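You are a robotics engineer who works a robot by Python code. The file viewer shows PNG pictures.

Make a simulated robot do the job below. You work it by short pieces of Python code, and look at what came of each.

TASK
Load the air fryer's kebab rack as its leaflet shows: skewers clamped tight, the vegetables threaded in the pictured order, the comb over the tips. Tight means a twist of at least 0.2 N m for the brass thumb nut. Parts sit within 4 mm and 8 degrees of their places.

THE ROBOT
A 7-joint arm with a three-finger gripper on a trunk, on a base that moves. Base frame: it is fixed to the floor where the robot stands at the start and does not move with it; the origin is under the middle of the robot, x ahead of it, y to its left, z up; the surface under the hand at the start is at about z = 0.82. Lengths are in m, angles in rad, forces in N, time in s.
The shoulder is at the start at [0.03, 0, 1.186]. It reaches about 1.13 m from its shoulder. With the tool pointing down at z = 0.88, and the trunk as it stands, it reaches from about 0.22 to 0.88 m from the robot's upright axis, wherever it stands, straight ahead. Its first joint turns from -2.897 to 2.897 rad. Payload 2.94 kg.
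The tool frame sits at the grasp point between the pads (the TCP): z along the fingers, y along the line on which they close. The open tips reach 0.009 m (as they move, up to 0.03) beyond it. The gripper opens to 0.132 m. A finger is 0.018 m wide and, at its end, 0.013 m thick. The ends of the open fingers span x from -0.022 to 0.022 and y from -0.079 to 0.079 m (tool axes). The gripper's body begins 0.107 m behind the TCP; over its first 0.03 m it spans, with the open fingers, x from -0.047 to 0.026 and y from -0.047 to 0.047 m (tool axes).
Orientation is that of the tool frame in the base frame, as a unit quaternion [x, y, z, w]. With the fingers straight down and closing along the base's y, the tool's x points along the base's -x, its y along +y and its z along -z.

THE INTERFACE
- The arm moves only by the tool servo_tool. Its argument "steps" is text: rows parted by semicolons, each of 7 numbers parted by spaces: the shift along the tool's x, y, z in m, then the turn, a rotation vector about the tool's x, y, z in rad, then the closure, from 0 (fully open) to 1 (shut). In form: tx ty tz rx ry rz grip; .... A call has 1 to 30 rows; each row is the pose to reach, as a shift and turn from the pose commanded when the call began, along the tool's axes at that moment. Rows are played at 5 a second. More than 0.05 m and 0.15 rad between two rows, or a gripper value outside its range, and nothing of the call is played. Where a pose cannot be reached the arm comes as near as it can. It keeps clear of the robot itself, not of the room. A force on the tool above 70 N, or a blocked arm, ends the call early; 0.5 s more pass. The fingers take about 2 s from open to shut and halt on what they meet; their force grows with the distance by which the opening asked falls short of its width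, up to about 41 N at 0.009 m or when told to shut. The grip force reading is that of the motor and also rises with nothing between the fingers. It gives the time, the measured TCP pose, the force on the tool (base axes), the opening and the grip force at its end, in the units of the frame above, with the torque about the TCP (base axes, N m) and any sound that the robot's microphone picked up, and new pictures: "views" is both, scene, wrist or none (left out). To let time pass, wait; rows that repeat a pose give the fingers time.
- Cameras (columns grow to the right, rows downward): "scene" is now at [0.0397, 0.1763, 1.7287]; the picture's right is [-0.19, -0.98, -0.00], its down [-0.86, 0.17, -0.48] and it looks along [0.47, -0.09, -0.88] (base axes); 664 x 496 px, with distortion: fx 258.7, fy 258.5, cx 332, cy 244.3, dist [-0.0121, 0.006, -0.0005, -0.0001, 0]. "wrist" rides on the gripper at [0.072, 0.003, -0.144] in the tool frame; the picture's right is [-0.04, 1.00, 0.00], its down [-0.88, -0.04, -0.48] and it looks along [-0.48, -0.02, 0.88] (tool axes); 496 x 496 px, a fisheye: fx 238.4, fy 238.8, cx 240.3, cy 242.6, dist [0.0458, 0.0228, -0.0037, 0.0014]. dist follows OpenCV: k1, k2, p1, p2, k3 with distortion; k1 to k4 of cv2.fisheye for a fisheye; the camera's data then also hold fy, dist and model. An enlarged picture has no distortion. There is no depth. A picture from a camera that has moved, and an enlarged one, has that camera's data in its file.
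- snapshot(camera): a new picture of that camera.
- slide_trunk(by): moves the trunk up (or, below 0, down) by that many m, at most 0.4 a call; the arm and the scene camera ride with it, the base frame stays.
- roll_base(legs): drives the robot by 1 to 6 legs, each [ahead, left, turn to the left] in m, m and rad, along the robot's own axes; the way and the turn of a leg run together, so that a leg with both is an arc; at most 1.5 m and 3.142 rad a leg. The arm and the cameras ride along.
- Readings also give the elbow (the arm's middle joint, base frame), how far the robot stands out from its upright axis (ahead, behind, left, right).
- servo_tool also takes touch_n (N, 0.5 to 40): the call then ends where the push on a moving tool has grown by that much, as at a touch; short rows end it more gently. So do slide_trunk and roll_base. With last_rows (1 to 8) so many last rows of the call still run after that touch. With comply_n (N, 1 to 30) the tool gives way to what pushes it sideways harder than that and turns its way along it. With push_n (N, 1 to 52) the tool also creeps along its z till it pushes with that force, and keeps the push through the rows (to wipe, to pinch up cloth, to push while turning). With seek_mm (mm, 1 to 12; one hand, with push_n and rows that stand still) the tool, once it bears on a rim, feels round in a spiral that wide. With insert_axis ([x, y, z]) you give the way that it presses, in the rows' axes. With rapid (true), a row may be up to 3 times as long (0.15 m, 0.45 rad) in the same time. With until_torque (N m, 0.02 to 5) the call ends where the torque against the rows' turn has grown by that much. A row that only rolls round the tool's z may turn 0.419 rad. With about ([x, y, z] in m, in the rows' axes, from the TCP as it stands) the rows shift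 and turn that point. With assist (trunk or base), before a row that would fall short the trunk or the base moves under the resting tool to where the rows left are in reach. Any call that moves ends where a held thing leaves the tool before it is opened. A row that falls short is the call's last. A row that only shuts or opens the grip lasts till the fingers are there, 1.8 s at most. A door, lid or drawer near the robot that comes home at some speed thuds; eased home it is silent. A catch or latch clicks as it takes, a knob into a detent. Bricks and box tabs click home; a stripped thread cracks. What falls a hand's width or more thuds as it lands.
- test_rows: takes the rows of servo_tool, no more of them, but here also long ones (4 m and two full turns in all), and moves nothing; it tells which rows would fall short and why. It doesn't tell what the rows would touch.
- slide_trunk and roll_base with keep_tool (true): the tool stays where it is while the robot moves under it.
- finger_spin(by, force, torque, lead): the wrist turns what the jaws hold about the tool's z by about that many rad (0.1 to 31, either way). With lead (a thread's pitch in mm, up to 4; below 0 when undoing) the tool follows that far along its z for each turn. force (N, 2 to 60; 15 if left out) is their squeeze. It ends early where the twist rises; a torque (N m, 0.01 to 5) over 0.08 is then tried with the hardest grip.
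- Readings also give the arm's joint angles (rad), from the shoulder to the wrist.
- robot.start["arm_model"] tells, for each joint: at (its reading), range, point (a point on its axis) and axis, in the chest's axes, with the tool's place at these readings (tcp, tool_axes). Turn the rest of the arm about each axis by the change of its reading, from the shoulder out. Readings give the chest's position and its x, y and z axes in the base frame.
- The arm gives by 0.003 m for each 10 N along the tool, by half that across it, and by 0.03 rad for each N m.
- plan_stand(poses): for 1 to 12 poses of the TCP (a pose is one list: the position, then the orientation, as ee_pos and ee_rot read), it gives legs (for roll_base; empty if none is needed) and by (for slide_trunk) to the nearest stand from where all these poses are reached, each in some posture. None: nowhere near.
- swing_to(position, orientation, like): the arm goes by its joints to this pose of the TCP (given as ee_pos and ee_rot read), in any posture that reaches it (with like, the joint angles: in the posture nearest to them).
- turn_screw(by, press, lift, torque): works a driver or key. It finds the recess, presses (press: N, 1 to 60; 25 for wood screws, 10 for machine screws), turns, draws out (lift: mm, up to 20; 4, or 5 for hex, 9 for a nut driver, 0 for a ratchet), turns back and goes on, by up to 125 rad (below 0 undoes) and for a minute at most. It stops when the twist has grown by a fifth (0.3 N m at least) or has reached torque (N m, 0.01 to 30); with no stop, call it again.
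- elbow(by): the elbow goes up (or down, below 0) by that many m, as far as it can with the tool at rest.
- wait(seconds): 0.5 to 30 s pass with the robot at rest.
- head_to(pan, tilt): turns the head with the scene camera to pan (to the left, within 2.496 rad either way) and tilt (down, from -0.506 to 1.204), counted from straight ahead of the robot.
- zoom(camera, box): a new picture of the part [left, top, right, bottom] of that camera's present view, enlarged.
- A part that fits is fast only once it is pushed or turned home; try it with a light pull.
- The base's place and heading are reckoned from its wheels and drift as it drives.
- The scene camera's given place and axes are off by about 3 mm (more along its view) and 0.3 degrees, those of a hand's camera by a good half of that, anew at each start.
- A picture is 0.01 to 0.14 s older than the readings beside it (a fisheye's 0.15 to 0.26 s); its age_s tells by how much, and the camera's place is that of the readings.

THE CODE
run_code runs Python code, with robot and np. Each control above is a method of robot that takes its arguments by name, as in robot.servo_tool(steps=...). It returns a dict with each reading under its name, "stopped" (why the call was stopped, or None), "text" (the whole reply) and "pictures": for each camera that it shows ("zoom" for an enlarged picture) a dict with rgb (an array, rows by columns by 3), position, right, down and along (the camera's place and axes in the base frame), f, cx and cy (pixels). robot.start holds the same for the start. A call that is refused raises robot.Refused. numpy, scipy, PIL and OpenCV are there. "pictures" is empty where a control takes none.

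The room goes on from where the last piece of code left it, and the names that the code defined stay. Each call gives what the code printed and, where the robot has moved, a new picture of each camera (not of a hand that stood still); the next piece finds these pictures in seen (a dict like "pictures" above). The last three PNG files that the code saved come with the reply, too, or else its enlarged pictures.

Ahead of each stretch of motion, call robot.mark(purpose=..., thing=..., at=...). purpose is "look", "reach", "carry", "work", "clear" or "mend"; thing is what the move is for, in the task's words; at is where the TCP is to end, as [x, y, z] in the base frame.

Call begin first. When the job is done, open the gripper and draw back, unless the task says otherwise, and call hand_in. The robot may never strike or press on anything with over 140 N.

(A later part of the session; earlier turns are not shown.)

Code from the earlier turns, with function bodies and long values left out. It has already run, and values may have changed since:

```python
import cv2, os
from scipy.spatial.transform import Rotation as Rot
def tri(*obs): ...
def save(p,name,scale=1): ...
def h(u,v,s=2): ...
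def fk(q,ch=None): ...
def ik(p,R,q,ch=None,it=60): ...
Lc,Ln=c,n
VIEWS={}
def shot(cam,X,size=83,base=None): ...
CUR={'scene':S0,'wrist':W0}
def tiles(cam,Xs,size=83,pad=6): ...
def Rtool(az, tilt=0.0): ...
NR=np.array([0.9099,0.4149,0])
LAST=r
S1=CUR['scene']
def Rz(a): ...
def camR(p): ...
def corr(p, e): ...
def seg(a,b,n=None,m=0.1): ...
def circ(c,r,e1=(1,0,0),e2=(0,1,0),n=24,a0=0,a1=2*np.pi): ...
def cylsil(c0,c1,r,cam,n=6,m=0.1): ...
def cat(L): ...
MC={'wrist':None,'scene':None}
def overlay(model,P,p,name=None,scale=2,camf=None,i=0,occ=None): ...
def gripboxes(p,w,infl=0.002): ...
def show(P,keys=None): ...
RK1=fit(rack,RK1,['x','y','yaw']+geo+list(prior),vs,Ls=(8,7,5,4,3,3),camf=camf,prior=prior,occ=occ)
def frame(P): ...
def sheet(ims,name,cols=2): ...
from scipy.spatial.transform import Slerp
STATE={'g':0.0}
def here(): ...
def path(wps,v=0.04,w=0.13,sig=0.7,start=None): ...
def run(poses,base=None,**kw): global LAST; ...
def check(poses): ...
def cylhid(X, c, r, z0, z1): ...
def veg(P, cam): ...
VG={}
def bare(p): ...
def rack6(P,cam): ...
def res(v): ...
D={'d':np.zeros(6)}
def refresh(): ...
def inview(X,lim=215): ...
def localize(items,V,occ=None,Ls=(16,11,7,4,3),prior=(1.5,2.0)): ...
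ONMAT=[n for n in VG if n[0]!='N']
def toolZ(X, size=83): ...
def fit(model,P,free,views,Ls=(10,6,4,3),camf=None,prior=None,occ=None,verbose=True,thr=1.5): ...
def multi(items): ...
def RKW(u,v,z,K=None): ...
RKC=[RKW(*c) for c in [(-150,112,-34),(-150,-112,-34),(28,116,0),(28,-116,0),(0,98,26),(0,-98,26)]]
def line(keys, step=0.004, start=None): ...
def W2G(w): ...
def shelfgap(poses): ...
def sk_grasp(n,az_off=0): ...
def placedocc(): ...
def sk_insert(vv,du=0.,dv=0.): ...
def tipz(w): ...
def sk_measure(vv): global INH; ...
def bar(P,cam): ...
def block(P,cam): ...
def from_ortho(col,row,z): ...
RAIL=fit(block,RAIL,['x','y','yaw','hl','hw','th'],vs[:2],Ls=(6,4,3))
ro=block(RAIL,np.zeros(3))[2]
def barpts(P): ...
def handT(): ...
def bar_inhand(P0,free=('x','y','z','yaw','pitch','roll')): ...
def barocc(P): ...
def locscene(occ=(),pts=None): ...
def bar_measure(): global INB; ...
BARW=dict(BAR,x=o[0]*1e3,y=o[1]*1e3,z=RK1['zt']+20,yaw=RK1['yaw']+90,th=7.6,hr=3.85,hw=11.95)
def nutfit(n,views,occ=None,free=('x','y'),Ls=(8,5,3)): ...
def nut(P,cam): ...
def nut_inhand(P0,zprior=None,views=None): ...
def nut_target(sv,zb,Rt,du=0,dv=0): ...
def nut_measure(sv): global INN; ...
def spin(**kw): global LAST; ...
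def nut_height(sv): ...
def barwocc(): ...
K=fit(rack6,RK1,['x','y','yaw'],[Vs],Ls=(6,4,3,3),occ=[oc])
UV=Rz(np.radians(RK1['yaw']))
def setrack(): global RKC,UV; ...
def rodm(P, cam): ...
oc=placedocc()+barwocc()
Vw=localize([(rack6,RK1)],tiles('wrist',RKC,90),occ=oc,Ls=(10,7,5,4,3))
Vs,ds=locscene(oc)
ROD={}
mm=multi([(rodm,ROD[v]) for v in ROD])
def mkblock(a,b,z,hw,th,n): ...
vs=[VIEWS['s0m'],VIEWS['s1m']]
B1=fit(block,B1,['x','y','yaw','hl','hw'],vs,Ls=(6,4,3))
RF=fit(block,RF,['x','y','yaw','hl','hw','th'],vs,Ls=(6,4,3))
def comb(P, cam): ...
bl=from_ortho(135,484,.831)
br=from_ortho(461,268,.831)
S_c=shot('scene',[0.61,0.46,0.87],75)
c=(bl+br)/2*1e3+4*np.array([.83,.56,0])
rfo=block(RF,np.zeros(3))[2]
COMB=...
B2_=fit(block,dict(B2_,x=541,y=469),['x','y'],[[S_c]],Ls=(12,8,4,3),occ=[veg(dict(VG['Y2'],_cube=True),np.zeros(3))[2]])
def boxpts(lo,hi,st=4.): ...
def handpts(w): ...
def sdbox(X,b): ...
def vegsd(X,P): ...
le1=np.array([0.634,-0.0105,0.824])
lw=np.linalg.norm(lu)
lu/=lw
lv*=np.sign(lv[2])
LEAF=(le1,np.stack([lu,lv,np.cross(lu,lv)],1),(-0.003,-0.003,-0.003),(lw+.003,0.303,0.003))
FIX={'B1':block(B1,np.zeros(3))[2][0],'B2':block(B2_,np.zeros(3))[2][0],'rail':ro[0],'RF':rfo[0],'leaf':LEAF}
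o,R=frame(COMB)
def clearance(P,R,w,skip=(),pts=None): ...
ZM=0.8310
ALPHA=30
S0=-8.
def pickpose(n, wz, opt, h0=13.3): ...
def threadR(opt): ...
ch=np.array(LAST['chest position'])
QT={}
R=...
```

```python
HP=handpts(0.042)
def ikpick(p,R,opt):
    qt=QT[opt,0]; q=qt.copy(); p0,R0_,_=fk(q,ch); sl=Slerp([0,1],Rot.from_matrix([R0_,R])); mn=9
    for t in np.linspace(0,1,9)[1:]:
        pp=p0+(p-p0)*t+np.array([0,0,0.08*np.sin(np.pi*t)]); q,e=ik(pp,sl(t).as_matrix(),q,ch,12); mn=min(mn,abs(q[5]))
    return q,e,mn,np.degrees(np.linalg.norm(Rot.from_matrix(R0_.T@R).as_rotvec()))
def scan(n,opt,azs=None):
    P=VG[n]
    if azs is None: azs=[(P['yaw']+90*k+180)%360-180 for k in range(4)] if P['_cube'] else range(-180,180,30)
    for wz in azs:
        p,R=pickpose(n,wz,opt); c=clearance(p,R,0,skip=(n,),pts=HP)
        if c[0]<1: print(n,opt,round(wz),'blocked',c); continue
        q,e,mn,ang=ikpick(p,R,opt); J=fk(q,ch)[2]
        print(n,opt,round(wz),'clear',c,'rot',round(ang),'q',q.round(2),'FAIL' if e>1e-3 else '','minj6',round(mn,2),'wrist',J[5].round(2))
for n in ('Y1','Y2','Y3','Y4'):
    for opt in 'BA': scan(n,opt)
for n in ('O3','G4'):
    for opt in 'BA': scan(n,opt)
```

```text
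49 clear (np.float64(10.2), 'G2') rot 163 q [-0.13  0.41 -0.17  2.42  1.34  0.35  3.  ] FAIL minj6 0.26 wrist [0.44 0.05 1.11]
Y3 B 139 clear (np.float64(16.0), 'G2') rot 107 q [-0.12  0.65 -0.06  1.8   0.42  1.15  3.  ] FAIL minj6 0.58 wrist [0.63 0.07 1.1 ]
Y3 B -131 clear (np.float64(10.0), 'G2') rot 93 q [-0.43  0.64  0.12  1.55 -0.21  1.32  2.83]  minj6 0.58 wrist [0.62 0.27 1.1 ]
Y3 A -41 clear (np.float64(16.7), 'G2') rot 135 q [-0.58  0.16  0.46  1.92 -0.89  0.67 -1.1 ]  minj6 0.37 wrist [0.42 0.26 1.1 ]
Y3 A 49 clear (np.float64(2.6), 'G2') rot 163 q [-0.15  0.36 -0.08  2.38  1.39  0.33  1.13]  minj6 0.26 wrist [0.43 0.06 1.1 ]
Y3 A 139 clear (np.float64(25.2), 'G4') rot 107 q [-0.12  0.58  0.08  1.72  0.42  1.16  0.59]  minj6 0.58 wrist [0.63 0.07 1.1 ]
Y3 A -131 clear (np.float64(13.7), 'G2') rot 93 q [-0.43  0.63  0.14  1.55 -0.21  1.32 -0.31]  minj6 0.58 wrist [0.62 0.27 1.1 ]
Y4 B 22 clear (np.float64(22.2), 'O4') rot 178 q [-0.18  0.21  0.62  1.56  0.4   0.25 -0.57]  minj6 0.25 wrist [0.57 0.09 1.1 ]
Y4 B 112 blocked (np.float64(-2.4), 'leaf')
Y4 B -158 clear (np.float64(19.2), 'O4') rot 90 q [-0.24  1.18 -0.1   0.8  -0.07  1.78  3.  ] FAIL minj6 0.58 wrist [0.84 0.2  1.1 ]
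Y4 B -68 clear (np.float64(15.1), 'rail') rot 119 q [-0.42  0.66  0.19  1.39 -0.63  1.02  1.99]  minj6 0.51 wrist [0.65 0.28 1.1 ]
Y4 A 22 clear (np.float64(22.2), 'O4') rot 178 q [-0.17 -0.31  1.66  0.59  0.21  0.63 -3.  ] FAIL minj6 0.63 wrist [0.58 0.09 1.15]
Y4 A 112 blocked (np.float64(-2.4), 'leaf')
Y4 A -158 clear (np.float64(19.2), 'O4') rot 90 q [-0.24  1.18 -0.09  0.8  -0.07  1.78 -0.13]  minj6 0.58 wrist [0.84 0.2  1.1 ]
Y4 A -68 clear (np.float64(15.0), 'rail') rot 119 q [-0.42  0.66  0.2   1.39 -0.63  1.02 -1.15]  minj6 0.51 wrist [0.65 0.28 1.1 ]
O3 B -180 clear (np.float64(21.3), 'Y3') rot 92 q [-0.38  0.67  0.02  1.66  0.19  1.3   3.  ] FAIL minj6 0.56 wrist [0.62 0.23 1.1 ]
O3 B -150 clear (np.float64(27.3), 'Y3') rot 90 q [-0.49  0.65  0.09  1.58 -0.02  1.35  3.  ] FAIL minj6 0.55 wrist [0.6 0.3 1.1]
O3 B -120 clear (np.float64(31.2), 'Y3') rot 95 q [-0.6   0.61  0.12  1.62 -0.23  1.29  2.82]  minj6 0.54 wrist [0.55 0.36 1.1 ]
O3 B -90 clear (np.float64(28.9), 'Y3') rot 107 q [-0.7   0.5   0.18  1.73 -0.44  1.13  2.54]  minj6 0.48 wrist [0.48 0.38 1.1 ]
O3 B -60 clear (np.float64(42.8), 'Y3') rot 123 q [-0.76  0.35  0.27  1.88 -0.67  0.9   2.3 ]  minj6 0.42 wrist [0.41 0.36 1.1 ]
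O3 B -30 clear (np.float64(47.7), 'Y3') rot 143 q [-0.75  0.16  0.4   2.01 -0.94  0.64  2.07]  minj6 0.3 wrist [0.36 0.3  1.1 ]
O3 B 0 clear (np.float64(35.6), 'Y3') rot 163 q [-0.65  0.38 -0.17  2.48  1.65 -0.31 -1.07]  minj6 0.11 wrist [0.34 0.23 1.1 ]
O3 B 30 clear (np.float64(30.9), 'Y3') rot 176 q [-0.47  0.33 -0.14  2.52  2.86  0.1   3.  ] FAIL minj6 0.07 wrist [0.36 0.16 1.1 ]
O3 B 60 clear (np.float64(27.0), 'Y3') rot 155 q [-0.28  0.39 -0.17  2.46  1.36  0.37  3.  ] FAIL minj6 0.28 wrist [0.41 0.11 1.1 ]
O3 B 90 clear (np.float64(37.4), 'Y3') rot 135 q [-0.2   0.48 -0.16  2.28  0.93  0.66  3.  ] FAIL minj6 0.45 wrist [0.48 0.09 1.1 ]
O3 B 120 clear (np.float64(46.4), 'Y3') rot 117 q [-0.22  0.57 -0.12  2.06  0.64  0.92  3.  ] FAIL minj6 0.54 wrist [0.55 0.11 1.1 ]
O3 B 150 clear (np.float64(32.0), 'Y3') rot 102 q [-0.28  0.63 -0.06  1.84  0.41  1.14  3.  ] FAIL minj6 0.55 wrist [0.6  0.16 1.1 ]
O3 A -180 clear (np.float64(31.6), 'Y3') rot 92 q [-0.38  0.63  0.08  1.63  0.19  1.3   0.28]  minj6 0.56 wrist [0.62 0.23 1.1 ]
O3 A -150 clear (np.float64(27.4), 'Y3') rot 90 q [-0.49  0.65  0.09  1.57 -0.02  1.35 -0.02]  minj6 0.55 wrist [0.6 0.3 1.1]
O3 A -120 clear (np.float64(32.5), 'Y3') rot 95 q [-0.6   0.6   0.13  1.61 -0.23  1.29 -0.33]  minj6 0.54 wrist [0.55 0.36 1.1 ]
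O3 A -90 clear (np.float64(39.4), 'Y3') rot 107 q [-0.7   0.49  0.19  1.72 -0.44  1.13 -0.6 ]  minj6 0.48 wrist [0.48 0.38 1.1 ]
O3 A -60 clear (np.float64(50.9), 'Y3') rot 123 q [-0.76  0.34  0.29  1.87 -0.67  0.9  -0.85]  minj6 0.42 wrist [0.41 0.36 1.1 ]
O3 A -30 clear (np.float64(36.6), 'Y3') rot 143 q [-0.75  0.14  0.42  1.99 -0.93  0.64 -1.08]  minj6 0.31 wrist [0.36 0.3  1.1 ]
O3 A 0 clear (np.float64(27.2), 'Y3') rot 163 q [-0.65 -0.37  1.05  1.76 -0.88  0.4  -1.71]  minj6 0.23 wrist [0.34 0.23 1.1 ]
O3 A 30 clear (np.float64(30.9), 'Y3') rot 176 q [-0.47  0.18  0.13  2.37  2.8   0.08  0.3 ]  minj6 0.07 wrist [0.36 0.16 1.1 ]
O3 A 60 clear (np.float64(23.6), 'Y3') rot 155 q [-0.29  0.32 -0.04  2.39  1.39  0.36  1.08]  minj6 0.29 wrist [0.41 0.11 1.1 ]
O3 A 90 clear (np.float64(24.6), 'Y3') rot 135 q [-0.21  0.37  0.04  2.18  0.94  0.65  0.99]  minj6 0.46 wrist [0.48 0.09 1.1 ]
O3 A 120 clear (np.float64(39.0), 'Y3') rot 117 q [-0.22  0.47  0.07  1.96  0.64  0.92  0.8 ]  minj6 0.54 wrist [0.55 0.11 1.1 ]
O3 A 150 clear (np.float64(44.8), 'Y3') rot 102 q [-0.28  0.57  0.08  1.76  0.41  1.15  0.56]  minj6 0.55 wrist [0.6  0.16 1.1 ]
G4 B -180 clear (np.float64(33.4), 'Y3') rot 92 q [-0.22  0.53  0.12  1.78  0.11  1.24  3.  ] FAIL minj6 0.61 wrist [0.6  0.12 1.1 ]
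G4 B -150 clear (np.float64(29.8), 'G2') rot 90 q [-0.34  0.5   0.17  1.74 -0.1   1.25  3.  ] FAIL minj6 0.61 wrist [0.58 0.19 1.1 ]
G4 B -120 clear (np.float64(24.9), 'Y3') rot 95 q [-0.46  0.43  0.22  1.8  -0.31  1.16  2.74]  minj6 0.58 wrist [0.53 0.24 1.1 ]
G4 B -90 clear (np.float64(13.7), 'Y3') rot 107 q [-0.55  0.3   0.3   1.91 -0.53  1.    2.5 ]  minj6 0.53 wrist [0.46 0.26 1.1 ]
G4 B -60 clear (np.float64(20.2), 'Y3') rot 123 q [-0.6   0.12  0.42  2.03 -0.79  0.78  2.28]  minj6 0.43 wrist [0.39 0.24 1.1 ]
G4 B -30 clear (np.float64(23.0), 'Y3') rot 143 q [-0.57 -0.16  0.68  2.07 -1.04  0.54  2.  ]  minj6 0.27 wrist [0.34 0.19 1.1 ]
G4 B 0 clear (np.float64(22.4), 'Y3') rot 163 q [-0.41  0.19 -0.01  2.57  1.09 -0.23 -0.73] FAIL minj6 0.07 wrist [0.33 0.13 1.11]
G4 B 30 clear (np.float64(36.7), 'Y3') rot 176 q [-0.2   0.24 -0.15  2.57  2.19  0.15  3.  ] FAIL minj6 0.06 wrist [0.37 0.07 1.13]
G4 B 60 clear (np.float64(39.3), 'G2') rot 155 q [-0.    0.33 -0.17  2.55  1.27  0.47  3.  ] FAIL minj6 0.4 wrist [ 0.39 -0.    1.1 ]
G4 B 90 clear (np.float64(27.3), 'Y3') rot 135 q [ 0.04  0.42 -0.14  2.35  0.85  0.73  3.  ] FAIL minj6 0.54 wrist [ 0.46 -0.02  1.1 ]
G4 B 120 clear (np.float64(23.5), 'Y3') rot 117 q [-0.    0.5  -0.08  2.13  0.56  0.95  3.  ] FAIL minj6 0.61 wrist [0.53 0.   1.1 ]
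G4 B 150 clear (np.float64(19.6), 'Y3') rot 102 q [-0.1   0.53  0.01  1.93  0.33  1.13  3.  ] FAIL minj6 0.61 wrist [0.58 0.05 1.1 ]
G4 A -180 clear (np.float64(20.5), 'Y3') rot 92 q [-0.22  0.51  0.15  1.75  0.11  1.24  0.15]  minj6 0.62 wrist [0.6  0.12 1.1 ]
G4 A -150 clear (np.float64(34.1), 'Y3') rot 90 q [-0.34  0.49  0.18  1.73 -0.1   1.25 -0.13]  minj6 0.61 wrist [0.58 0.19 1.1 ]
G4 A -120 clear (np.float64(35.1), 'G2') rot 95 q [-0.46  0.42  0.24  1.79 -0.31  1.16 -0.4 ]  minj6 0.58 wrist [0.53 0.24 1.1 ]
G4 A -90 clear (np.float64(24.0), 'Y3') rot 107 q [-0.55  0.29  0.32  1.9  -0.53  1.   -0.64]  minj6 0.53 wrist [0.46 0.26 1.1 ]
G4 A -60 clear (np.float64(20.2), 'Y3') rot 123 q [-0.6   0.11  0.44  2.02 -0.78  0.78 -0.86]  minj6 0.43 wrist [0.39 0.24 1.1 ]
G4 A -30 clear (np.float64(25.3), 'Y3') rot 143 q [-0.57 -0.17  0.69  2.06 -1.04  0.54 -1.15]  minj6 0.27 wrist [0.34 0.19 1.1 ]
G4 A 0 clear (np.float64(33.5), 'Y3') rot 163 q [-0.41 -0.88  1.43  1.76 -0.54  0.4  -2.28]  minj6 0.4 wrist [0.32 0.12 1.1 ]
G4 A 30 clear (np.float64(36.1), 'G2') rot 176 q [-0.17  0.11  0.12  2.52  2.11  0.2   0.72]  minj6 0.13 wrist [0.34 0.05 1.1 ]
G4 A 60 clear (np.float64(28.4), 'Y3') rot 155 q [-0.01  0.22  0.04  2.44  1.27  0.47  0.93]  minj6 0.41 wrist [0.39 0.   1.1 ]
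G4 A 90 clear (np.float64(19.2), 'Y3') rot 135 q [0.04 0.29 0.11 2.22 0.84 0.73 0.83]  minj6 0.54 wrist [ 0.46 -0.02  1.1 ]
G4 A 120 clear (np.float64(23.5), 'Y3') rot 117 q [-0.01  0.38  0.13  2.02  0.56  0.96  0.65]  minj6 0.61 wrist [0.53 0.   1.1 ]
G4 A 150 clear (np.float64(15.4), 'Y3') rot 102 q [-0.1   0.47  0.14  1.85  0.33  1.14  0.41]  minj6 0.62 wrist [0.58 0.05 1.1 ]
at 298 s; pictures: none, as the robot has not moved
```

```python
def scan(n,opt,azs):
    for wz in azs:
        p,R=pickpose(n,wz,opt); c=clearance(p,R,0,skip=(n,),pts=HP)
        if c[0]<1: print(n,opt,round(wz),'blocked',c[0],c[1]); continue
        q,e,mn,ang=ikpick(p,R,opt); J=fk(q,ch)[2]
        print(n,opt,round(wz),c[0],c[1],'rot',round(ang),q.round(1),'FAIL' if e>1e-3 else '',round(mn,2),J[5].round(2))
for n in ('Y1','Y2'):
    for opt in 'BA': scan(n,opt,[(VG[n]['yaw']+90*k+180)%360-180 for k in range(4)])
scan('Y3','B',[VG['Y3']['yaw']])
for n in ('O1','O2','O4','G1','G2','G3'): scan(n,'A',(-150,-120,-90,-60,-30))
# microwave and cabinet on the left
for k,(a,b) in dict(mw_top_back=((195,449),(93,378)),cab_front=((432,730),(380,718))).items(): print(k,tri((S0,*h(*a)),(S1,*h(*b))))
```

```text
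Y1 B -27 7.1 B2 rot 145 [-1.   0.8 -0.1  1.6 -0.7  0.9  1.9]  0.24 [0.4  0.57 1.1 ]
Y1 B 63 2.1 B2 rot 153 [-0.7  0.6 -0.2  2.   0.8  0.3  3. ] FAIL 0.09 [0.47 0.36 1.11]
Y1 B 153 blocked -4.6 comb
Y1 B -117 blocked -4.9 comb
Y1 A -27 7.2 B2 rot 145 [-1.   0.8 -0.1  1.6 -0.7  0.9 -1.2]  0.24 [0.4  0.57 1.1 ]
Y1 A 63 blocked -4.2 B2
Y1 A 153 blocked -4.9 comb
Y1 A -117 blocked -2.8 comb
Y2 B -44 blocked -2.5 B2
Y2 B 46 8.4 B2 rot 165 [-0.7  0.5 -0.1  2.1  2.9 -0.1  2.7] FAIL 0.09 [0.43 0.34 1.11]
Y2 B 136 3.9 B2 rot 108 [-0.5  0.8 -0.2  1.6  0.6  1.1  3. ] FAIL 0.42 [0.63 0.33 1.1 ]
Y2 B -134 15.8 B2 rot 92 [-0.7  1.1 -0.1  1.  -0.   1.7  3. ] FAIL 0.44 [0.62 0.54 1.1 ]
Y2 A -44 8.2 B2 rot 133 [-0.9  0.7  0.   1.6 -0.6  1.  -1.1]  0.3 [0.42 0.53 1.1 ]
Y2 A 46 8.4 B2 rot 165 [-0.7  0.5 -0.1  2.1  2.9 -0.1 -0.5] FAIL 0.09 [0.43 0.34 1.11]
Y2 A 136 5.3 B2 rot 108 [-0.5  0.8 -0.1  1.5  0.6  1.1  1. ]  0.43 [0.63 0.34 1.1 ]
Y2 A -134 3.3 B2 rot 92 [-0.7  1.1 -0.1  1.  -0.   1.7 -0.1]  0.44 [0.62 0.54 1.1 ]
Y3 B -41 19.6 G4 rot 135 [-0.6  0.2  0.4  1.9 -0.9  0.7  2. ]  0.37 [0.42 0.26 1.1 ]
O1 A -150 26.7 Y2 rot 90 [-0.8  0.9 -0.1  1.3  0.1  1.5  0.2]  0.45 [0.57 0.52 1.1 ]
O1 A -120 11.8 Y2 rot 95 [-0.9  0.9 -0.1  1.2 -0.1  1.5 -0.2]  0.44 [0.52 0.57 1.1 ]
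O1 A -90 5.4 O2 rot 107 [-0.9  0.9 -0.   1.4 -0.3  1.4 -0.5]  0.41 [0.45 0.59 1.1 ]
O1 A -60 12.6 O2 rot 123 [-1.   0.7 -0.   1.6 -0.5  1.2 -0.8]  0.31 [0.38 0.57 1.1 ]
O1 A -30 3.2 O2 rot 143 [-1.   0.6 -0.   1.8 -0.7  0.9 -1.1]  0.24 [0.33 0.52 1.1 ]
O2 A -150 20.7 O1 rot 90 [-0.8  0.8 -0.   1.5  0.1  1.4  0.2]  0.48 [0.53 0.47 1.1 ]
O2 A -120 30.2 O1 rot 95 [-0.9  0.8  0.   1.5 -0.1  1.4 -0.1]  0.47 [0.47 0.53 1.1 ]
O2 A -90 14.7 O1 rot 107 [-1.   0.7  0.   1.6 -0.3  1.3 -0.5]  0.42 [0.4  0.54 1.1 ]
O2 A -60 6.1 O1 rot 123 [-1.1  0.6  0.1  1.7 -0.5  1.1 -0.7]  0.33 [0.33 0.53 1.1 ]
O2 A -30 11.7 O1 rot 143 [-1.1  0.5  0.1  1.9 -0.7  0.8 -1. ]  0.23 [0.28 0.47 1.1 ]
O4 A -150 blocked -4.2 G1
O4 A -120 blocked 0.6 G1
O4 A -90 13.5 G1 rot 107 [-0.5  0.9  0.1  1.2 -0.5  1.3 -0.9]  0.51 [0.69 0.36 1.1 ]
O4 A -60 17.3 G1 rot 123 [-0.5  0.7  0.2  1.4 -0.6  1.  -1.2]  0.46 [0.62 0.34 1.1 ]
O4 A -30 3.0 G1 rot 143 [-0.5  0.5  0.3  1.6 -0.8  0.6 -1.5]  0.37 [0.56 0.29 1.1 ]
G1 A -150 blocked -2.0 O4
G1 A -120 10.5 O4 rot 95 [-0.5  1.1 -0.1  0.9 -0.3  1.7 -0.5]  0.51 [0.75 0.39 1.1 ]
G1 A -90 19.6 O4 rot 107 [-0.6  0.9  0.   1.1 -0.4  1.4 -0.9]  0.5 [0.68 0.41 1.1 ]
G1 A -60 3.9 O4 rot 123 [-0.6  0.7  0.1  1.4 -0.6  1.1 -1.2]  0.43 [0.61 0.39 1.1 ]
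G1 A -30 blocked -3.7 O4
G2 A -150 3.0 G3 rot 90 [-0.3  0.7  0.1  1.5 -0.1  1.4 -0.2]  0.61 [0.67 0.17 1.1 ]
G2 A -120 1.1 Y3 rot 95 [-0.4  0.6  0.2  1.6 -0.3  1.2 -0.5]  0.59 [0.62 0.22 1.1 ]
G2 A -90 15.9 Y3 rot 107 [-0.4  0.4  0.3  1.7 -0.6  1.  -0.8]  0.54 [0.55 0.24 1.1 ]
G2 A -60 10.5 G3 rot 123 [-0.5  0.2  0.4  1.8 -0.8  0.8 -1. ]  0.45 [0.48 0.22 1.1 ]
G2 A -30 blocked -1.1 G3
G3 A -150 blocked -2.8 G2
G3 A -120 blocked -0.5 G2
G3 A -90 12.3 G2 rot 107 [-0.3  0.4  0.3  1.7 -0.6  1.  -0.8]  0.57 [0.57 0.19 1.1 ]
G3 A -60 23.7 G2 rot 123 [-0.4  0.2  0.5  1.8 -0.8  0.7 -1.1]  0.47 [0.49 0.17 1.1 ]
G3 A -30 10.3 G2 rot 143 [-0.3 -0.1  0.7  1.9 -1.   0.4 -1.4]  0.32 [0.44 0.12 1.1 ]
Traceback (most recent call last):
  File "code78", line 13, in <module>
    for k,(a,b) in dict(mw_top_back=((195,449),(93,378)),cab_front=((432,730),(380,718))).items(): print(k,tri((S0,*h(*a)),(S1,*h(*b))))
                                                                                                           ~~~^^^^^^^^^^^^^^^^^^^^^^^^^
  File "code6", line 36, in tri
    o,d=ray(p,u,v); M=np.eye(3)-np.outer(d,d); A+=M; b+=M@o; rs.append((o,M))
        ~~~^^^^^^^
  File "code6", line 5, in ray
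    f=p['f']; fy=p.get('fy',f)
      ~^^^^^
TypeError: 'float' object is not subscriptable
at 298 s; pictures: none, as the robot has not moved
```

```python
SS0=robot.start['pictures']['scene']
TT=np.array([-0.4149,0.9099,0])
for k,(a,b) in dict(mw_top_back=((195,449),(93,378)),mw_top_front=((255,634),(146,595)),mw_bot_front=((365,686),(316,667)),cab_front=((432,730),(380,718))).items():
    X,e=tri((SS0,*h(*a)),(S1,*h(*b))); print(k,X,e[0],'n',round(X@NR,3),'t',round(X@TT,3))
print('wrist at Y1: t',np.array([.4,.57,0])@TT)
for n in VG:
    if n[0]=='Y': VG[n].update(r=13.0,H=24.2,hr=3.0,hd=0.3,z=855.5)
    if n[0]=='O': VG[n].update(r=15.0,H=24.4,hr=3.03,hd=1.0,z=855.7)
    if n[0]=='G': VG[n].update(r=15.55,H=25.2,hr=3.0,hd=1.0,z=856.0)
def pathclear(poses,w=0.045,skip=()):
    pts=handpts(w); return min((clearance(p,R,0,skip,pts) for p,R,g in poses),key=lambda c:c[0])
def rackboxes():
    o=RKW(0,0,0); R=UV; B={'block':(o,R,(-.023,-.116,-.07),(.028,.116,0)),'bar':(o,R,(-.013,-.113,0),(.013,.113,.0205)),'tray':(o,R,(-.178,-.121,-.07),(0,.121,-.060)),'rim':(o,R,(-.178,-.121,-.07),(-.170,.121,-.052))}
    for s in (1,-1):
        B['nut%d'%s]=(RKW(0,s*98,0),R,(-.013,-.013,.02),(.013,.013,.0365)); B['guide%d'%s]=(RKW(-136.3,s*98.8,0),R,(-.0104,-.0108,-.07),(.0104,.0108,-.0338))
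    for v in (62,0,-62): B['rod%d'%v]=(RKW(0,v,-9.3),R,(-.155,-.002,-.002),(0,.002,.002))
    return B
FIX.update(rackboxes())
n='Y3'; wz=VG[n]['yaw']; opt='B'
p,R=pickpose(n,wz,opt); Ph,Rh=here()
hov=p+[0,0,0.03]
wps=[(Ph+[0,0,0.03],Rh,None,0.025),([0.57,-0.1,0.975],Rtool(160,15),W2G(0.04)),(hov+[0,-0.02,0.03],R),(hov,R,None,0.02)]
ps=path(wps,sig=0.6); print(len(ps),pathclear(ps[2:]),shelfgap(ps)); check(ps)
```

```text
mw_top_back [0.5593 0.7504 1.1195] 0.12 n 0.82 t 0.451
mw_top_front [0.2747 0.6263 1.1097] 0.55 n 0.51 t 0.456
mw_bot_front [0.2677 0.654  0.7925] 2.68 n 0.515 t 0.484
cab_front [0.1505 0.4761 0.9582] 0.86 n 0.335 t 0.371
wrist at Y1: t 0.35268299999999997
18 (np.float64(12.3), 'Y3') (0.11, array([-0.58, -0.1 ,  0.8 ,  1.68, -0.77,  0.77,  1.87]))
18 rows: every row is in reach
at 298 s; pictures: scene, wrist
```

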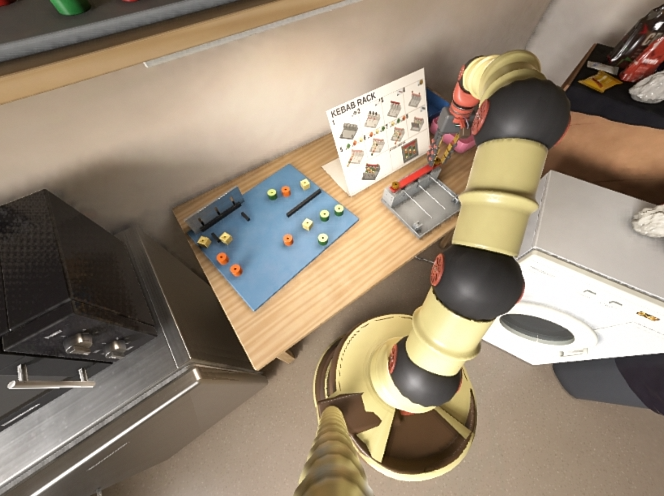

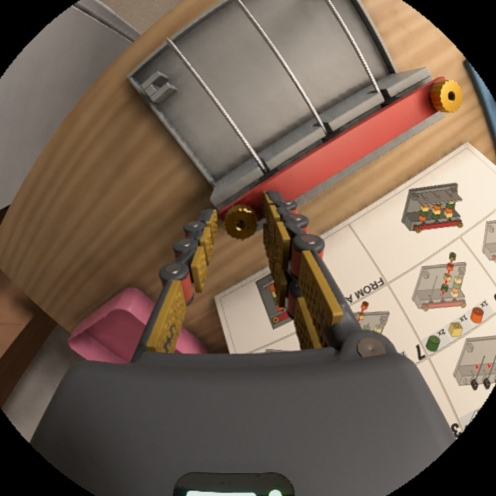

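```python
FIX['mw']=(np.zeros(3),np.stack([NR,TT,[0,0,1.]],1),(0.50,0.448,0.8),(0.9,0.9,1.125))
robot.mark(purpose='reach',thing='yellow vegetable cube',at=list(p))
r=run(ps)
def veg_look(n):
    # localise on the other parts, then fit this one with both cameras
    others=[m for m in ONMAT if m!=n and inview(frame(VG[m])[0])]
    items=[(veg,VG[m]) for m in others+[n]]; V=[shot('wrist',frame(VG[m])[0]-[0,0,.01],83) for m in others+[n]]
    for B in (RAIL,B1):
        if inview(frame(B)[0]): items.append((block,B)); V.append(shot('wrist',frame(B)[0],100))
    localize(items,V)
    P=VG[n]; w=shot('wrist',frame(P)[0]-[0,0,.012],70); s=shot('scene',frame(P)[0],40); oc=gripboxes(CUR['wrist'],LAST['width'],0.001)
    free=['x','y','z']+(['yaw'] if P['_cube'] else [])
    Q=fit(veg,P,free,[[w]],Ls=(14,9,6,4,3),occ=[oc],prior=dict(z=0.5)); print(n,'change',[round(Q[k]-P[k],2) for k in free]); VG[n]=Q
    sheet([overlay(veg,Q,w,scale=1.3),overlay(veg,Q,s,scale=1)],'a.png')
veg_look(n)
```

```text
t 302.6 stop=None | P [524.7 166.9 897.8] F [-0.1, -0.6, -0.7] T [0.02, -0.03, 0.01] w 0.0398 gf 0.0 | q [-0.58 -0.12  0.82  1.68 -0.78  0.76  1.87] elbow [0.16 0.08 1.41] trunk -0.102 | err mm [ 2.  -0.5 -2.6] mrad [-3.2 -3.5  0.5]
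   > joints allow a turn about the tool's z of: [1.222, -4.887]
localize (413, 0.92, 0.59) shift [-1.4  1.4  2.6] rot [ 0.7 -1.6  0.3] -> P [523.4 168.3 900.4]
n, median|r|, inliers (70, 1.38, 0.46)
Y3 change [np.float64(-0.3), np.float64(0.71), np.float64(0.7), np.float64(-3.43)]
at 303 s; pictures: scene, wrist, a.png
```

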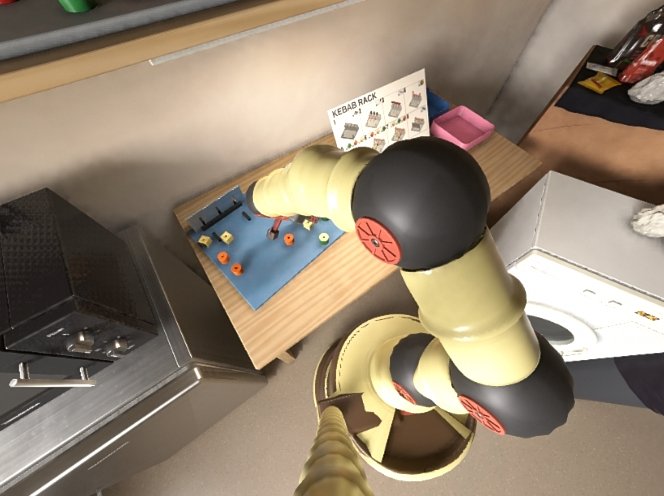

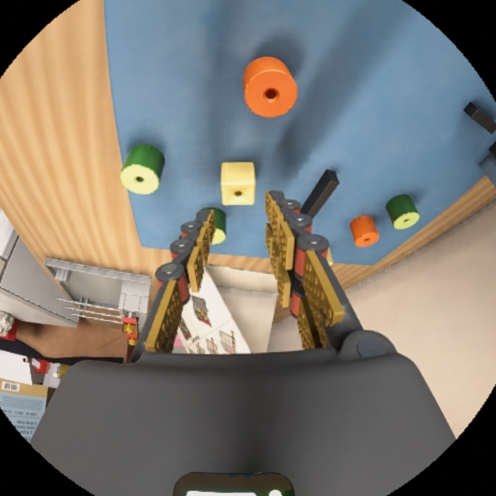

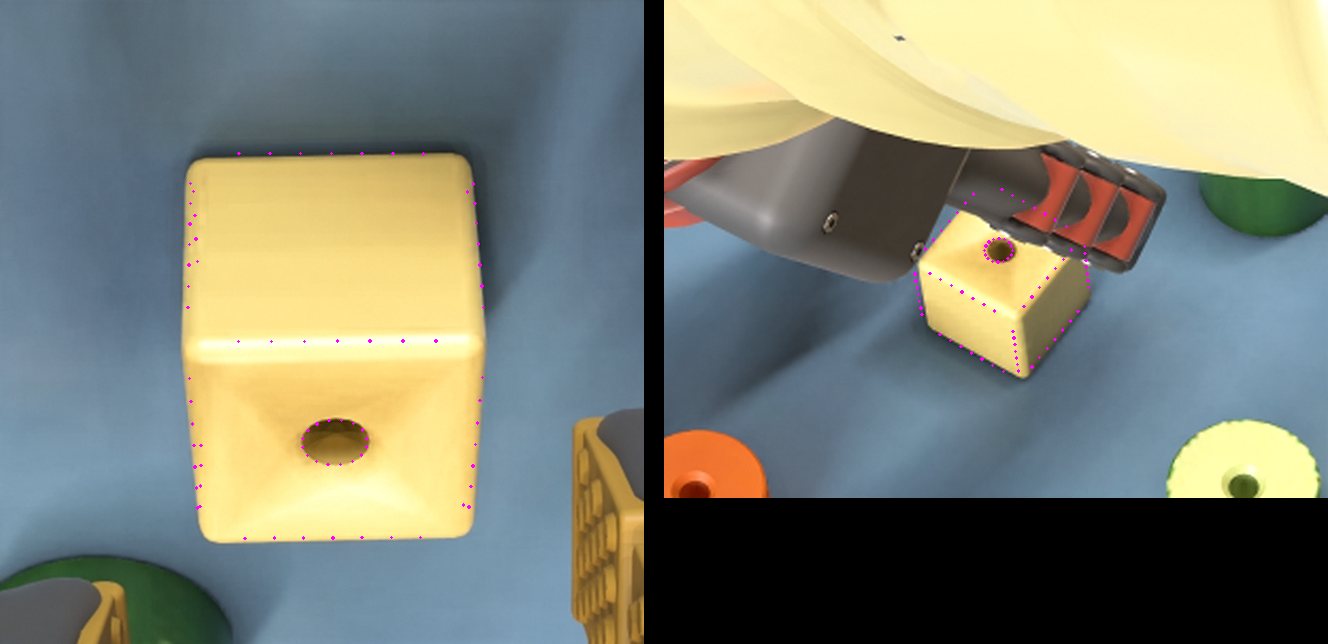

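```python
veg_old=veg
def veg(P,cam):
    o,R=frame(P); c=(cam-o)@R*1e3; r,H=P['r'],P['H']
    L=[circ((0,0,-P['hd']),P['hr'],n=24)]; vis=[np.full(24,c[2]>0.15*np.linalg.norm(c))]
    if P.get('_cube'):
        rho=P.get('rho',2.0); half=np.array([r-rho,r-rho,H/2-rho]); cen=np.array([0,0,-H/2]); E=np.eye(3)
        for ax in range(3):
            a,b=[k for k in range(3) if k!=ax]
            for s in(-1,1):
                for t in(-1,1):
                    mid=cen+s*half[a]*E[a]+t*half[b]*E[b]; m=np.cross(E[ax],c-mid); m/=np.linalg.norm(m); m*=np.sign(m@(s*E[a]+t*E[b])+1e-9)
                    L.append(seg(mid+rho*m-half[ax]*E[ax],mid+rho*m+half[ax]*E[ax],12,.06)); vis.append(np.full(12,(m[a]*s>=0)&(m[b]*t>=0)))
        X,T=cat(L); vis=np.concatenate(vis)
    else:
        L+=[circ((0,0,0),r-P.get('bev',0.2),n=40),circ((0,0,-H),r-P.get('bev',0.2),n=40)]+cylsil((0,0,0),(0,0,-H),r,c,10,.1); X,T=cat(L); v0=vis[0]; vis=~cylhid(X,c,r,-H,0); vis[:24]=v0
    return o+X@R.T*1e-3,T@R.T,[],vis
w=shot('wrist',frame(VG[n])[0]-[0,0,.012],70); oc=gripboxes(CUR['wrist'],LAST['width'],0.001)
P=dict(VG[n],rho=2.0,r=13.5,H=25,z=856)
vs=[[w],VIEWS['s0m'],VIEWS['s1m'],VIEWS['w0m']]
P=fit(veg,P,['x','y','z','yaw','r','H','rho','hr','hd'],vs,Ls=(8,5,3,3),occ=[oc,None,None,None]); show(P); print(P['_sd'])
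for m in ('Y1','Y2','Y4'):
    Q=dict(VG[m],**{k:P[k] for k in ('z','r','H','rho','hr','hd')}); Q=fit(veg,Q,['x','y','yaw'],vs[1:3],Ls=(6,4,3)); show(Q,['x','y','yaw']); VG[m]=Q
VG[n]=P
sheet([overlay(veg,P,w,scale=1.3),overlay(veg,VG['Y4'],shot('scene',frame(VG['Y4'])[0],30),scale=1)],'a.png')
```

```text
n, median|r|, inliers (384, 0.31, 0.88)
{'x': 528.48, 'y': 162.85, 'z': 856.53, 'yaw': -43.26, 'r': 13.48, 'H': 26.23, 'hr': 3.08, 'hd': 1.56, 'rho': 2.16}
{'x': 0.06, 'y': 0.05, 'z': 0.18, 'yaw': 0.19, 'r': 0.04, 'H': 0.35, 'rho': 0.34, 'hr': 0.04, 'hd': 0.18}
n, median|r|, inliers (192, 0.22, 1.0)
{'x': 525.77, 'y': 505.12, 'yaw': -27.7}
n, median|r|, inliers (192, 0.26, 1.0)
{'x': 525.88, 'y': 434.81, 'yaw': -43.01}
n, median|r|, inliers (192, 0.22, 1.0)
{'x': 705.84, 'y': 145.83, 'yaw': 21.34}
at 303 s; pictures: a.png
```

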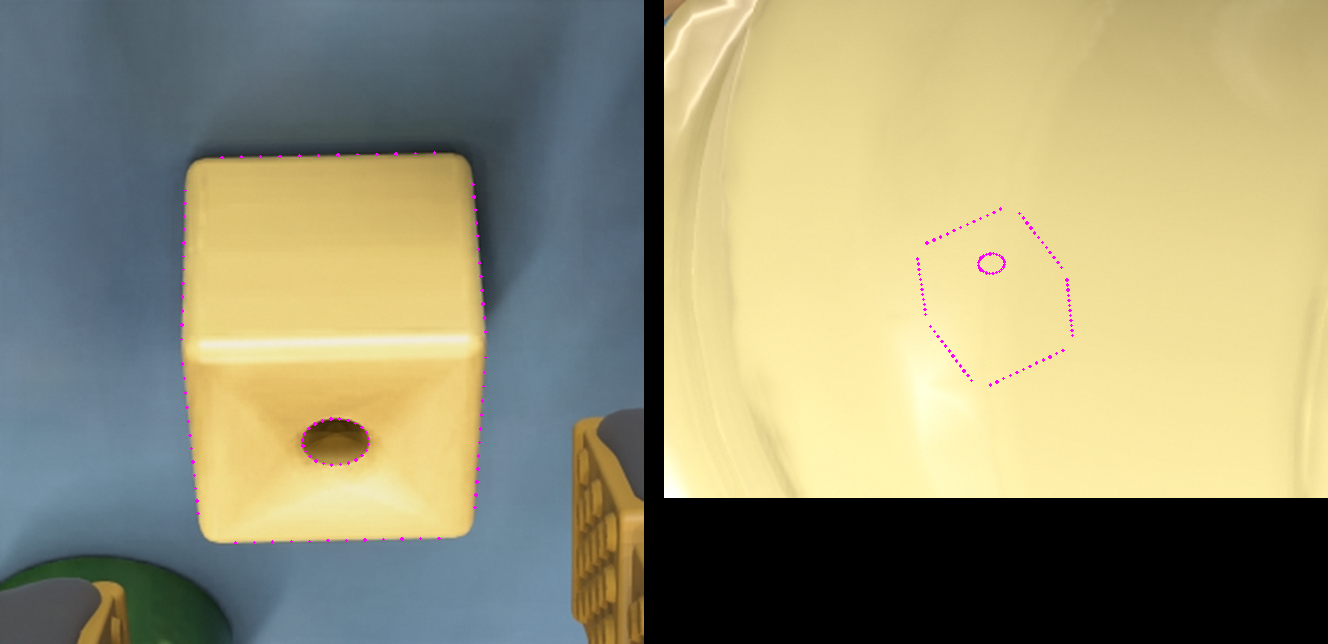

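```python
for m,ww in (('O3',None),('G4',None)):
    w=shot('wrist',frame(VG[m])[0]-[0,0,.012],83); Q=fit(veg,VG[m],['x','y','z','r','H','hr','hd'],[[w],VIEWS['s0m'],VIEWS['s1m'],VIEWS['w0m']],Ls=(6,4,3,3)); show(Q)
    for k in VG:
        if k[0]==m[0]: VG[k].update({kk:Q[kk] for kk in('r','H','hr','hd')})
def veg_rel(n):
    # the standing vegetable as seen from the hand frame (x = tool x, z = -tool z)
    o,R=frame(VG[n]); T=handT(); oo=T[1].T@(o-T[0])*1e3; Rr=T[1].T@R
    if VG[n]['_cube']: Rr=max((Rr@Rz(k*np.pi/2) for k in range(4)),key=lambda M:M[0,0])
    else:
        z=Rr[:,2]; y=np.cross(z,[1,0,0]); y/=np.linalg.norm(y); Rr=np.stack([np.cross(y,z),y,z],1)
    e=Rot.from_matrix(Rr).as_euler('ZYX',degrees=True)
    return dict(VG[n],x=oo[0],y=oo[1],z=oo[2],yaw=e[0],pitch=e[1],roll=e[2])
def veg_inhand(P0,extra=(),sig=1.0,Ls=(10,7,4,3,3)):
    P=dict(P0); P['_T']=handT(); w=shot('wrist',frame(P)[0]-frame(P)[1][:,2]*0.012,70)
    oc=gripboxes(CUR['wrist'],2*P['r']*1e-3+0.0005,0.0)
    free=['x','y','z','pitch','roll']+(['yaw'] if P['_cube'] else [])
    P=fit(veg,P,free,[[w]]+list(extra),Ls=Ls,occ=[oc]*(1+len(extra)),prior=dict(x=sig,y=0.5,z=sig,pitch=2*sig,roll=1.,yaw=1.)); show(P,free); print('  sd',P['_sd']); return P,w
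def veg_grasp(n,wz,opt):
    p,R=pickpose(n,wz,opt); wd=2*VG[n]['r']*1e-3; g0=W2G(wd+0.012)
    robot.mark(purpose='reach',thing=NAME[n[0]],at=list(p))
    r=run(line([(p+[0,0,0.022],R,g0)],0.006)+line([(p,R,g0)],0.005,start=(p+[0,0,0.022],R)),touch_n=4)
    if r['stopped']: return None
    w=shot('wrist',frame(VG[n])[0]-[0,0,.012],70); localize([(veg,VG[n])],[w],Ls=(14,9,6,4,3),prior=(1.5,1.0))
    Ph,Rh=here(); d=Rh.T@(p-Ph); print('left to go (tool axes)',d*1e3)
    return p,R,d
NAME=dict(Y='yellow vegetable cube',O='orange vegetable piece',G='green vegetable piece')
wz=VG[n]['yaw']; out=veg_grasp(n,wz,opt)
overlay(veg,VG[n],toolZ([0,0,0.025],100),'a.png',scale=1.6)
```

```text
n, median|r|, inliers (422, 0.52, 0.82)
{'x': 480.68, 'y': 234.36, 'z': 855.65, 'yaw': 0.0, 'r': 15.15, 'H': 25.06, 'hr': 3.15, 'hd': 0.89}
n, median|r|, inliers (423, 0.61, 0.74)
{'x': 460.6, 'y': 122.45, 'z': 855.69, 'yaw': 0.0, 'r': 15.9, 'H': 25.48, 'hr': 3.09, 'hd': 0.66}
t 304.4 stop=None | P [522.9 167.5 867.6] F [0.1, -0.3, 0.2] T [0.03, -0.01, 0.01] w 0.0398 gf 0.0 | q [-0.58 -0.09  0.86  1.66 -0.81  0.74  1.96] elbow [0.17 0.09 1.39] trunk -0.102 | err mm [-0.4 -0.3 -2.9] mrad [-2.6 -1.7  1.6]
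   > joints allow a turn about the tool's z of: [1.222, -5.061]
localize (47, 0.48, 0.62) shift [-0.5 -0.7  1.5] rot [-0.1  0.   0. ] -> P [522.4 166.8 869.1]
left to go (tool axes) [-0.6859  1.2881 -1.1318]
at 304 s; pictures: scene, wrist, a.png
```

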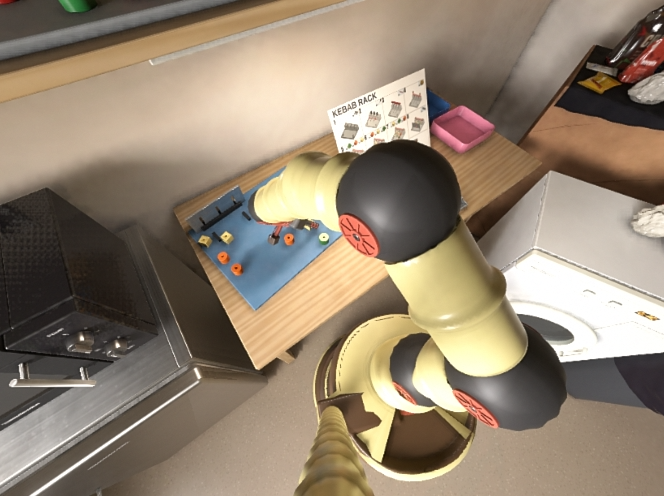

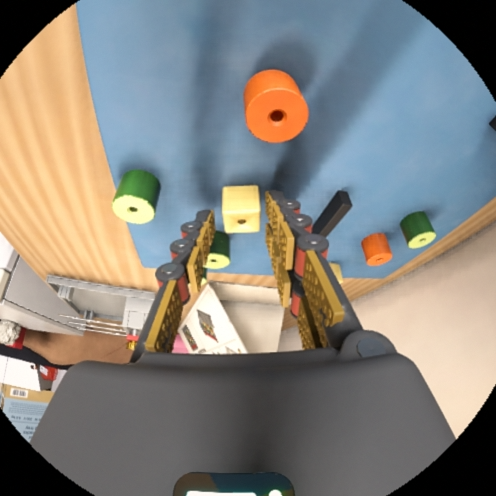

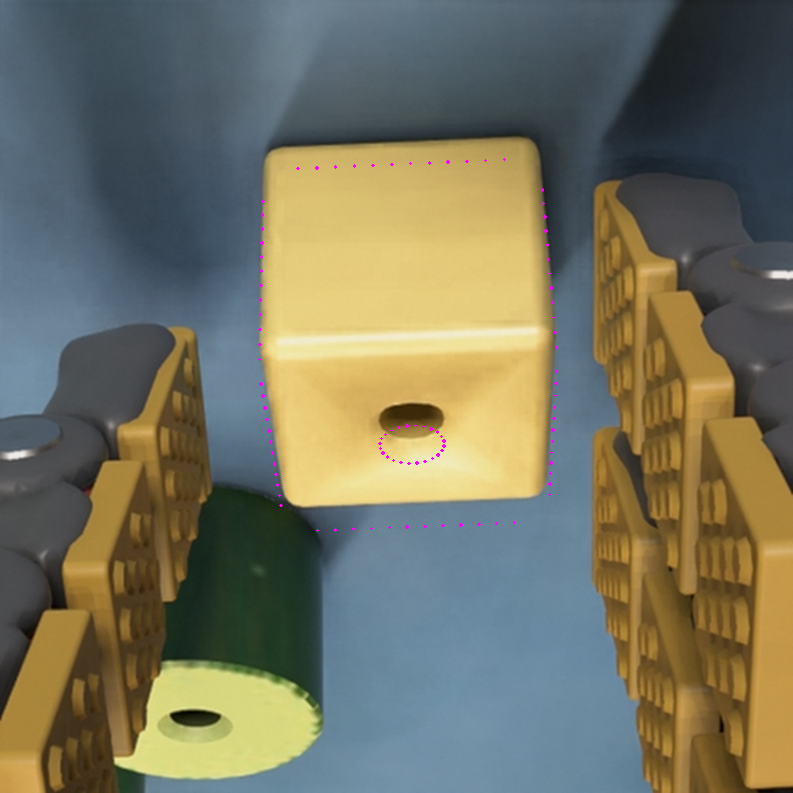

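```python
def down(p,k):
    q=bare(p); H,W=p['rgb'].shape[:2]; q['rgb']=cv2.resize(p['rgb'][:H//k*k,:W//k*k],(W//k,H//k),interpolation=cv2.INTER_AREA)
    q['f']=p['f']/k; q['cx']=(p['cx']+.5)/k-.5; q['cy']=(p['cy']+.5)/k-.5; return q
def localize(items,V,occ=None,Ls=(7,4,3),prior=(1.5,2.0),coarse=True):
    P={'d%d'%k:0. for k in range(6)}
    cf=lambda P,i,p:corr(corr(p,[P['d%d'%k] for k in range(6)]),MC['wrist'])
    kw=dict(camf=cf,prior={'d%d'%k:(0,prior[k//3]) for k in range(6)},occ=[gripboxes(CUR['wrist'],LAST['width'])+(occ or [])],verbose=False)
    if coarse:
        best=None
        for z0 in (0,2.0):
            Q=dict(P); dd=camR(CUR['wrist']).T@np.array([0,0,z0]); Q.update(d0=dd[0],d1=dd[1],d2=dd[2])
            Q=fit(multi(items),Q,list(P),[[down(p,3) for p in V]],Ls=(10,7,4,3),**kw); sc_=Q['_q'][0]*Q['_q'][2]-Q['_q'][1]*20
            if best is None or sc_>best[0]: best=(sc_,Q)
        P={k:best[1][k] for k in P}; Ls=(5,4,3)
    P=fit(multi(items),P,list(P),[V],Ls=Ls,**kw)
    d=np.array([P['d%d'%k] for k in range(6)]); P0_,R0_=here(); D['d']=D['d']+d; CUR['wrist']=corr(CUR['wrist'],d); P1,R1=here()
    print('localize',P['_q'],'shift',((P1-P0_)*1e3).round(1),'rot',(Rot.from_matrix(R1@R0_.T).as_rotvec()*1e3).round(1),'-> P',(P1*1e3).round(1))
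    return [corr(p,d) for p in V]
def loc_near(n=None):
    ms=[m for m in ONMAT if inview(frame(VG[m])[0])]
    items=[(veg,VG[m]) for m in ms]; V=[shot('wrist',frame(VG[m])[0]-[0,0,.01],83) for m in ms]
    for B in (RAIL,B1,B2_):
        if inview(frame(B)[0]): items.append((block,B)); V.append(shot('wrist',frame(B)[0],110))
    return localize(items,V)
refresh(); V=loc_near(); p,R=pickpose(n,wz,opt); Ph,Rh=here(); print('left to go',Rh.T@(p-Ph)*1e3,'world',(p-Ph)*1e3)
overlay(veg,VG[n],toolZ([0,0,0.025],100),'a.png',scale=1.6)
```

```text
localize (584, 0.57, 0.71) shift [-0.4 -0.8  4.4] rot [-0.7 -1.5 -0.3] -> P [522.5 166.7 872. ]
left to go [0.8512 1.3438 1.2357] world [ 0.8375  1.0564 -1.4966]
at 304 s; pictures: a.png
```

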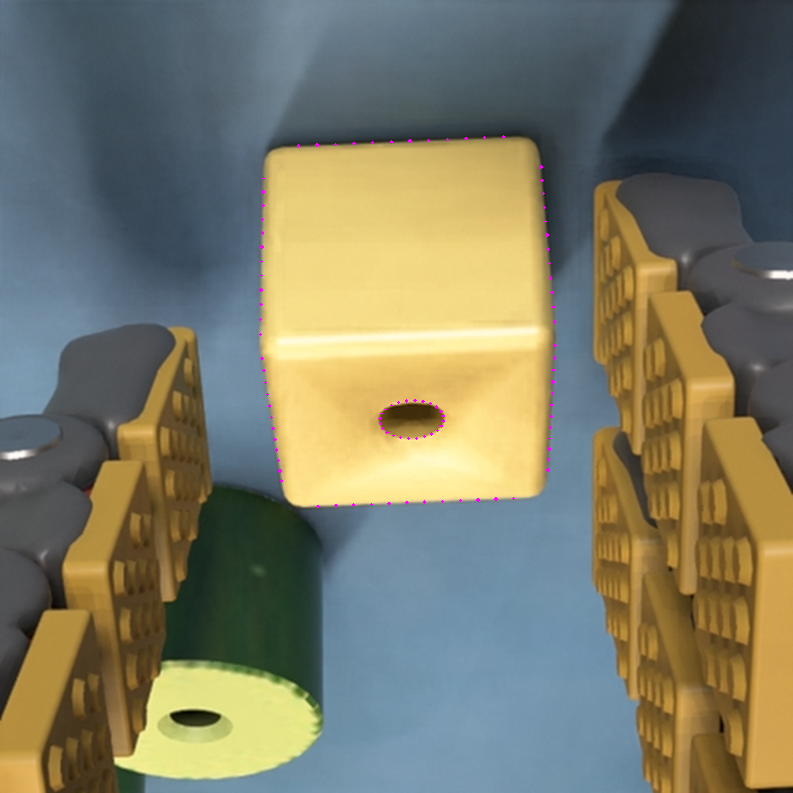

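```python
def veg_close(n,p,R):
    global INV
    Ph,Rh=here(); wd=2*VG[n]['r']*1e-3; d=p-Ph; d[2]=min(d[2],0)*0.7 if d[2]<0 else d[2]*0.5
    ps=([(Ph+d,Rh,STATE['g'])] if np.linalg.norm(d)>0.001 else [])
    pe=ps[0][0] if ps else Ph
    r=run(ps+[(pe,Rh,W2G(wd-0.006))])
    ONMAT.remove(n); V=loc_near(); P0=veg_rel(n); show(P0,['x','y','z','yaw','pitch','roll']); P0['y']=0
    INV,w=veg_inhand(P0); overlay(veg,INV,w,'a.png',scale=1.6)
veg_close(n,p,R)
```

```text
t 305.7 stop=None | P [523.8 168.4 868.5] F [-0.7, -0.6, -0.3] T [-0.01, -0.03, -0.02] w 0.0257 gf 19.5 | q [-0.58 -0.09  0.86  1.66 -0.81  0.74  1.96] elbow [0.17 0.09 1.39] trunk -0.102 | err mm [ 0.5  0.7 -2.4] mrad [ 6.6 -1.3 -0.3]
   > joints allow a turn about the tool's z of: [1.222, -5.061]
localize (476, 0.62, 0.72) shift [-1.4 -0.7  0.4] rot [-0.1  0.5  1.2] -> P [522.3 167.7 868.9]
{'x': -0.53, 'y': -0.64, 'z': -14.65, 'yaw': -0.14, 'pitch': -30.04, 'roll': 0.36}
n, median|r|, inliers (95, 0.92, 0.62)
{'x': -0.91, 'y': -0.08, 'z': -15.33, 'pitch': -30.52, 'roll': 0.73, 'yaw': -1.22}
  sd {'x': 0.13, 'y': 0.04, 'z': 0.25, 'pitch': 0.43, 'roll': 0.38, 'yaw': 0.33}
at 306 s; pictures: scene, wrist, a.png
```

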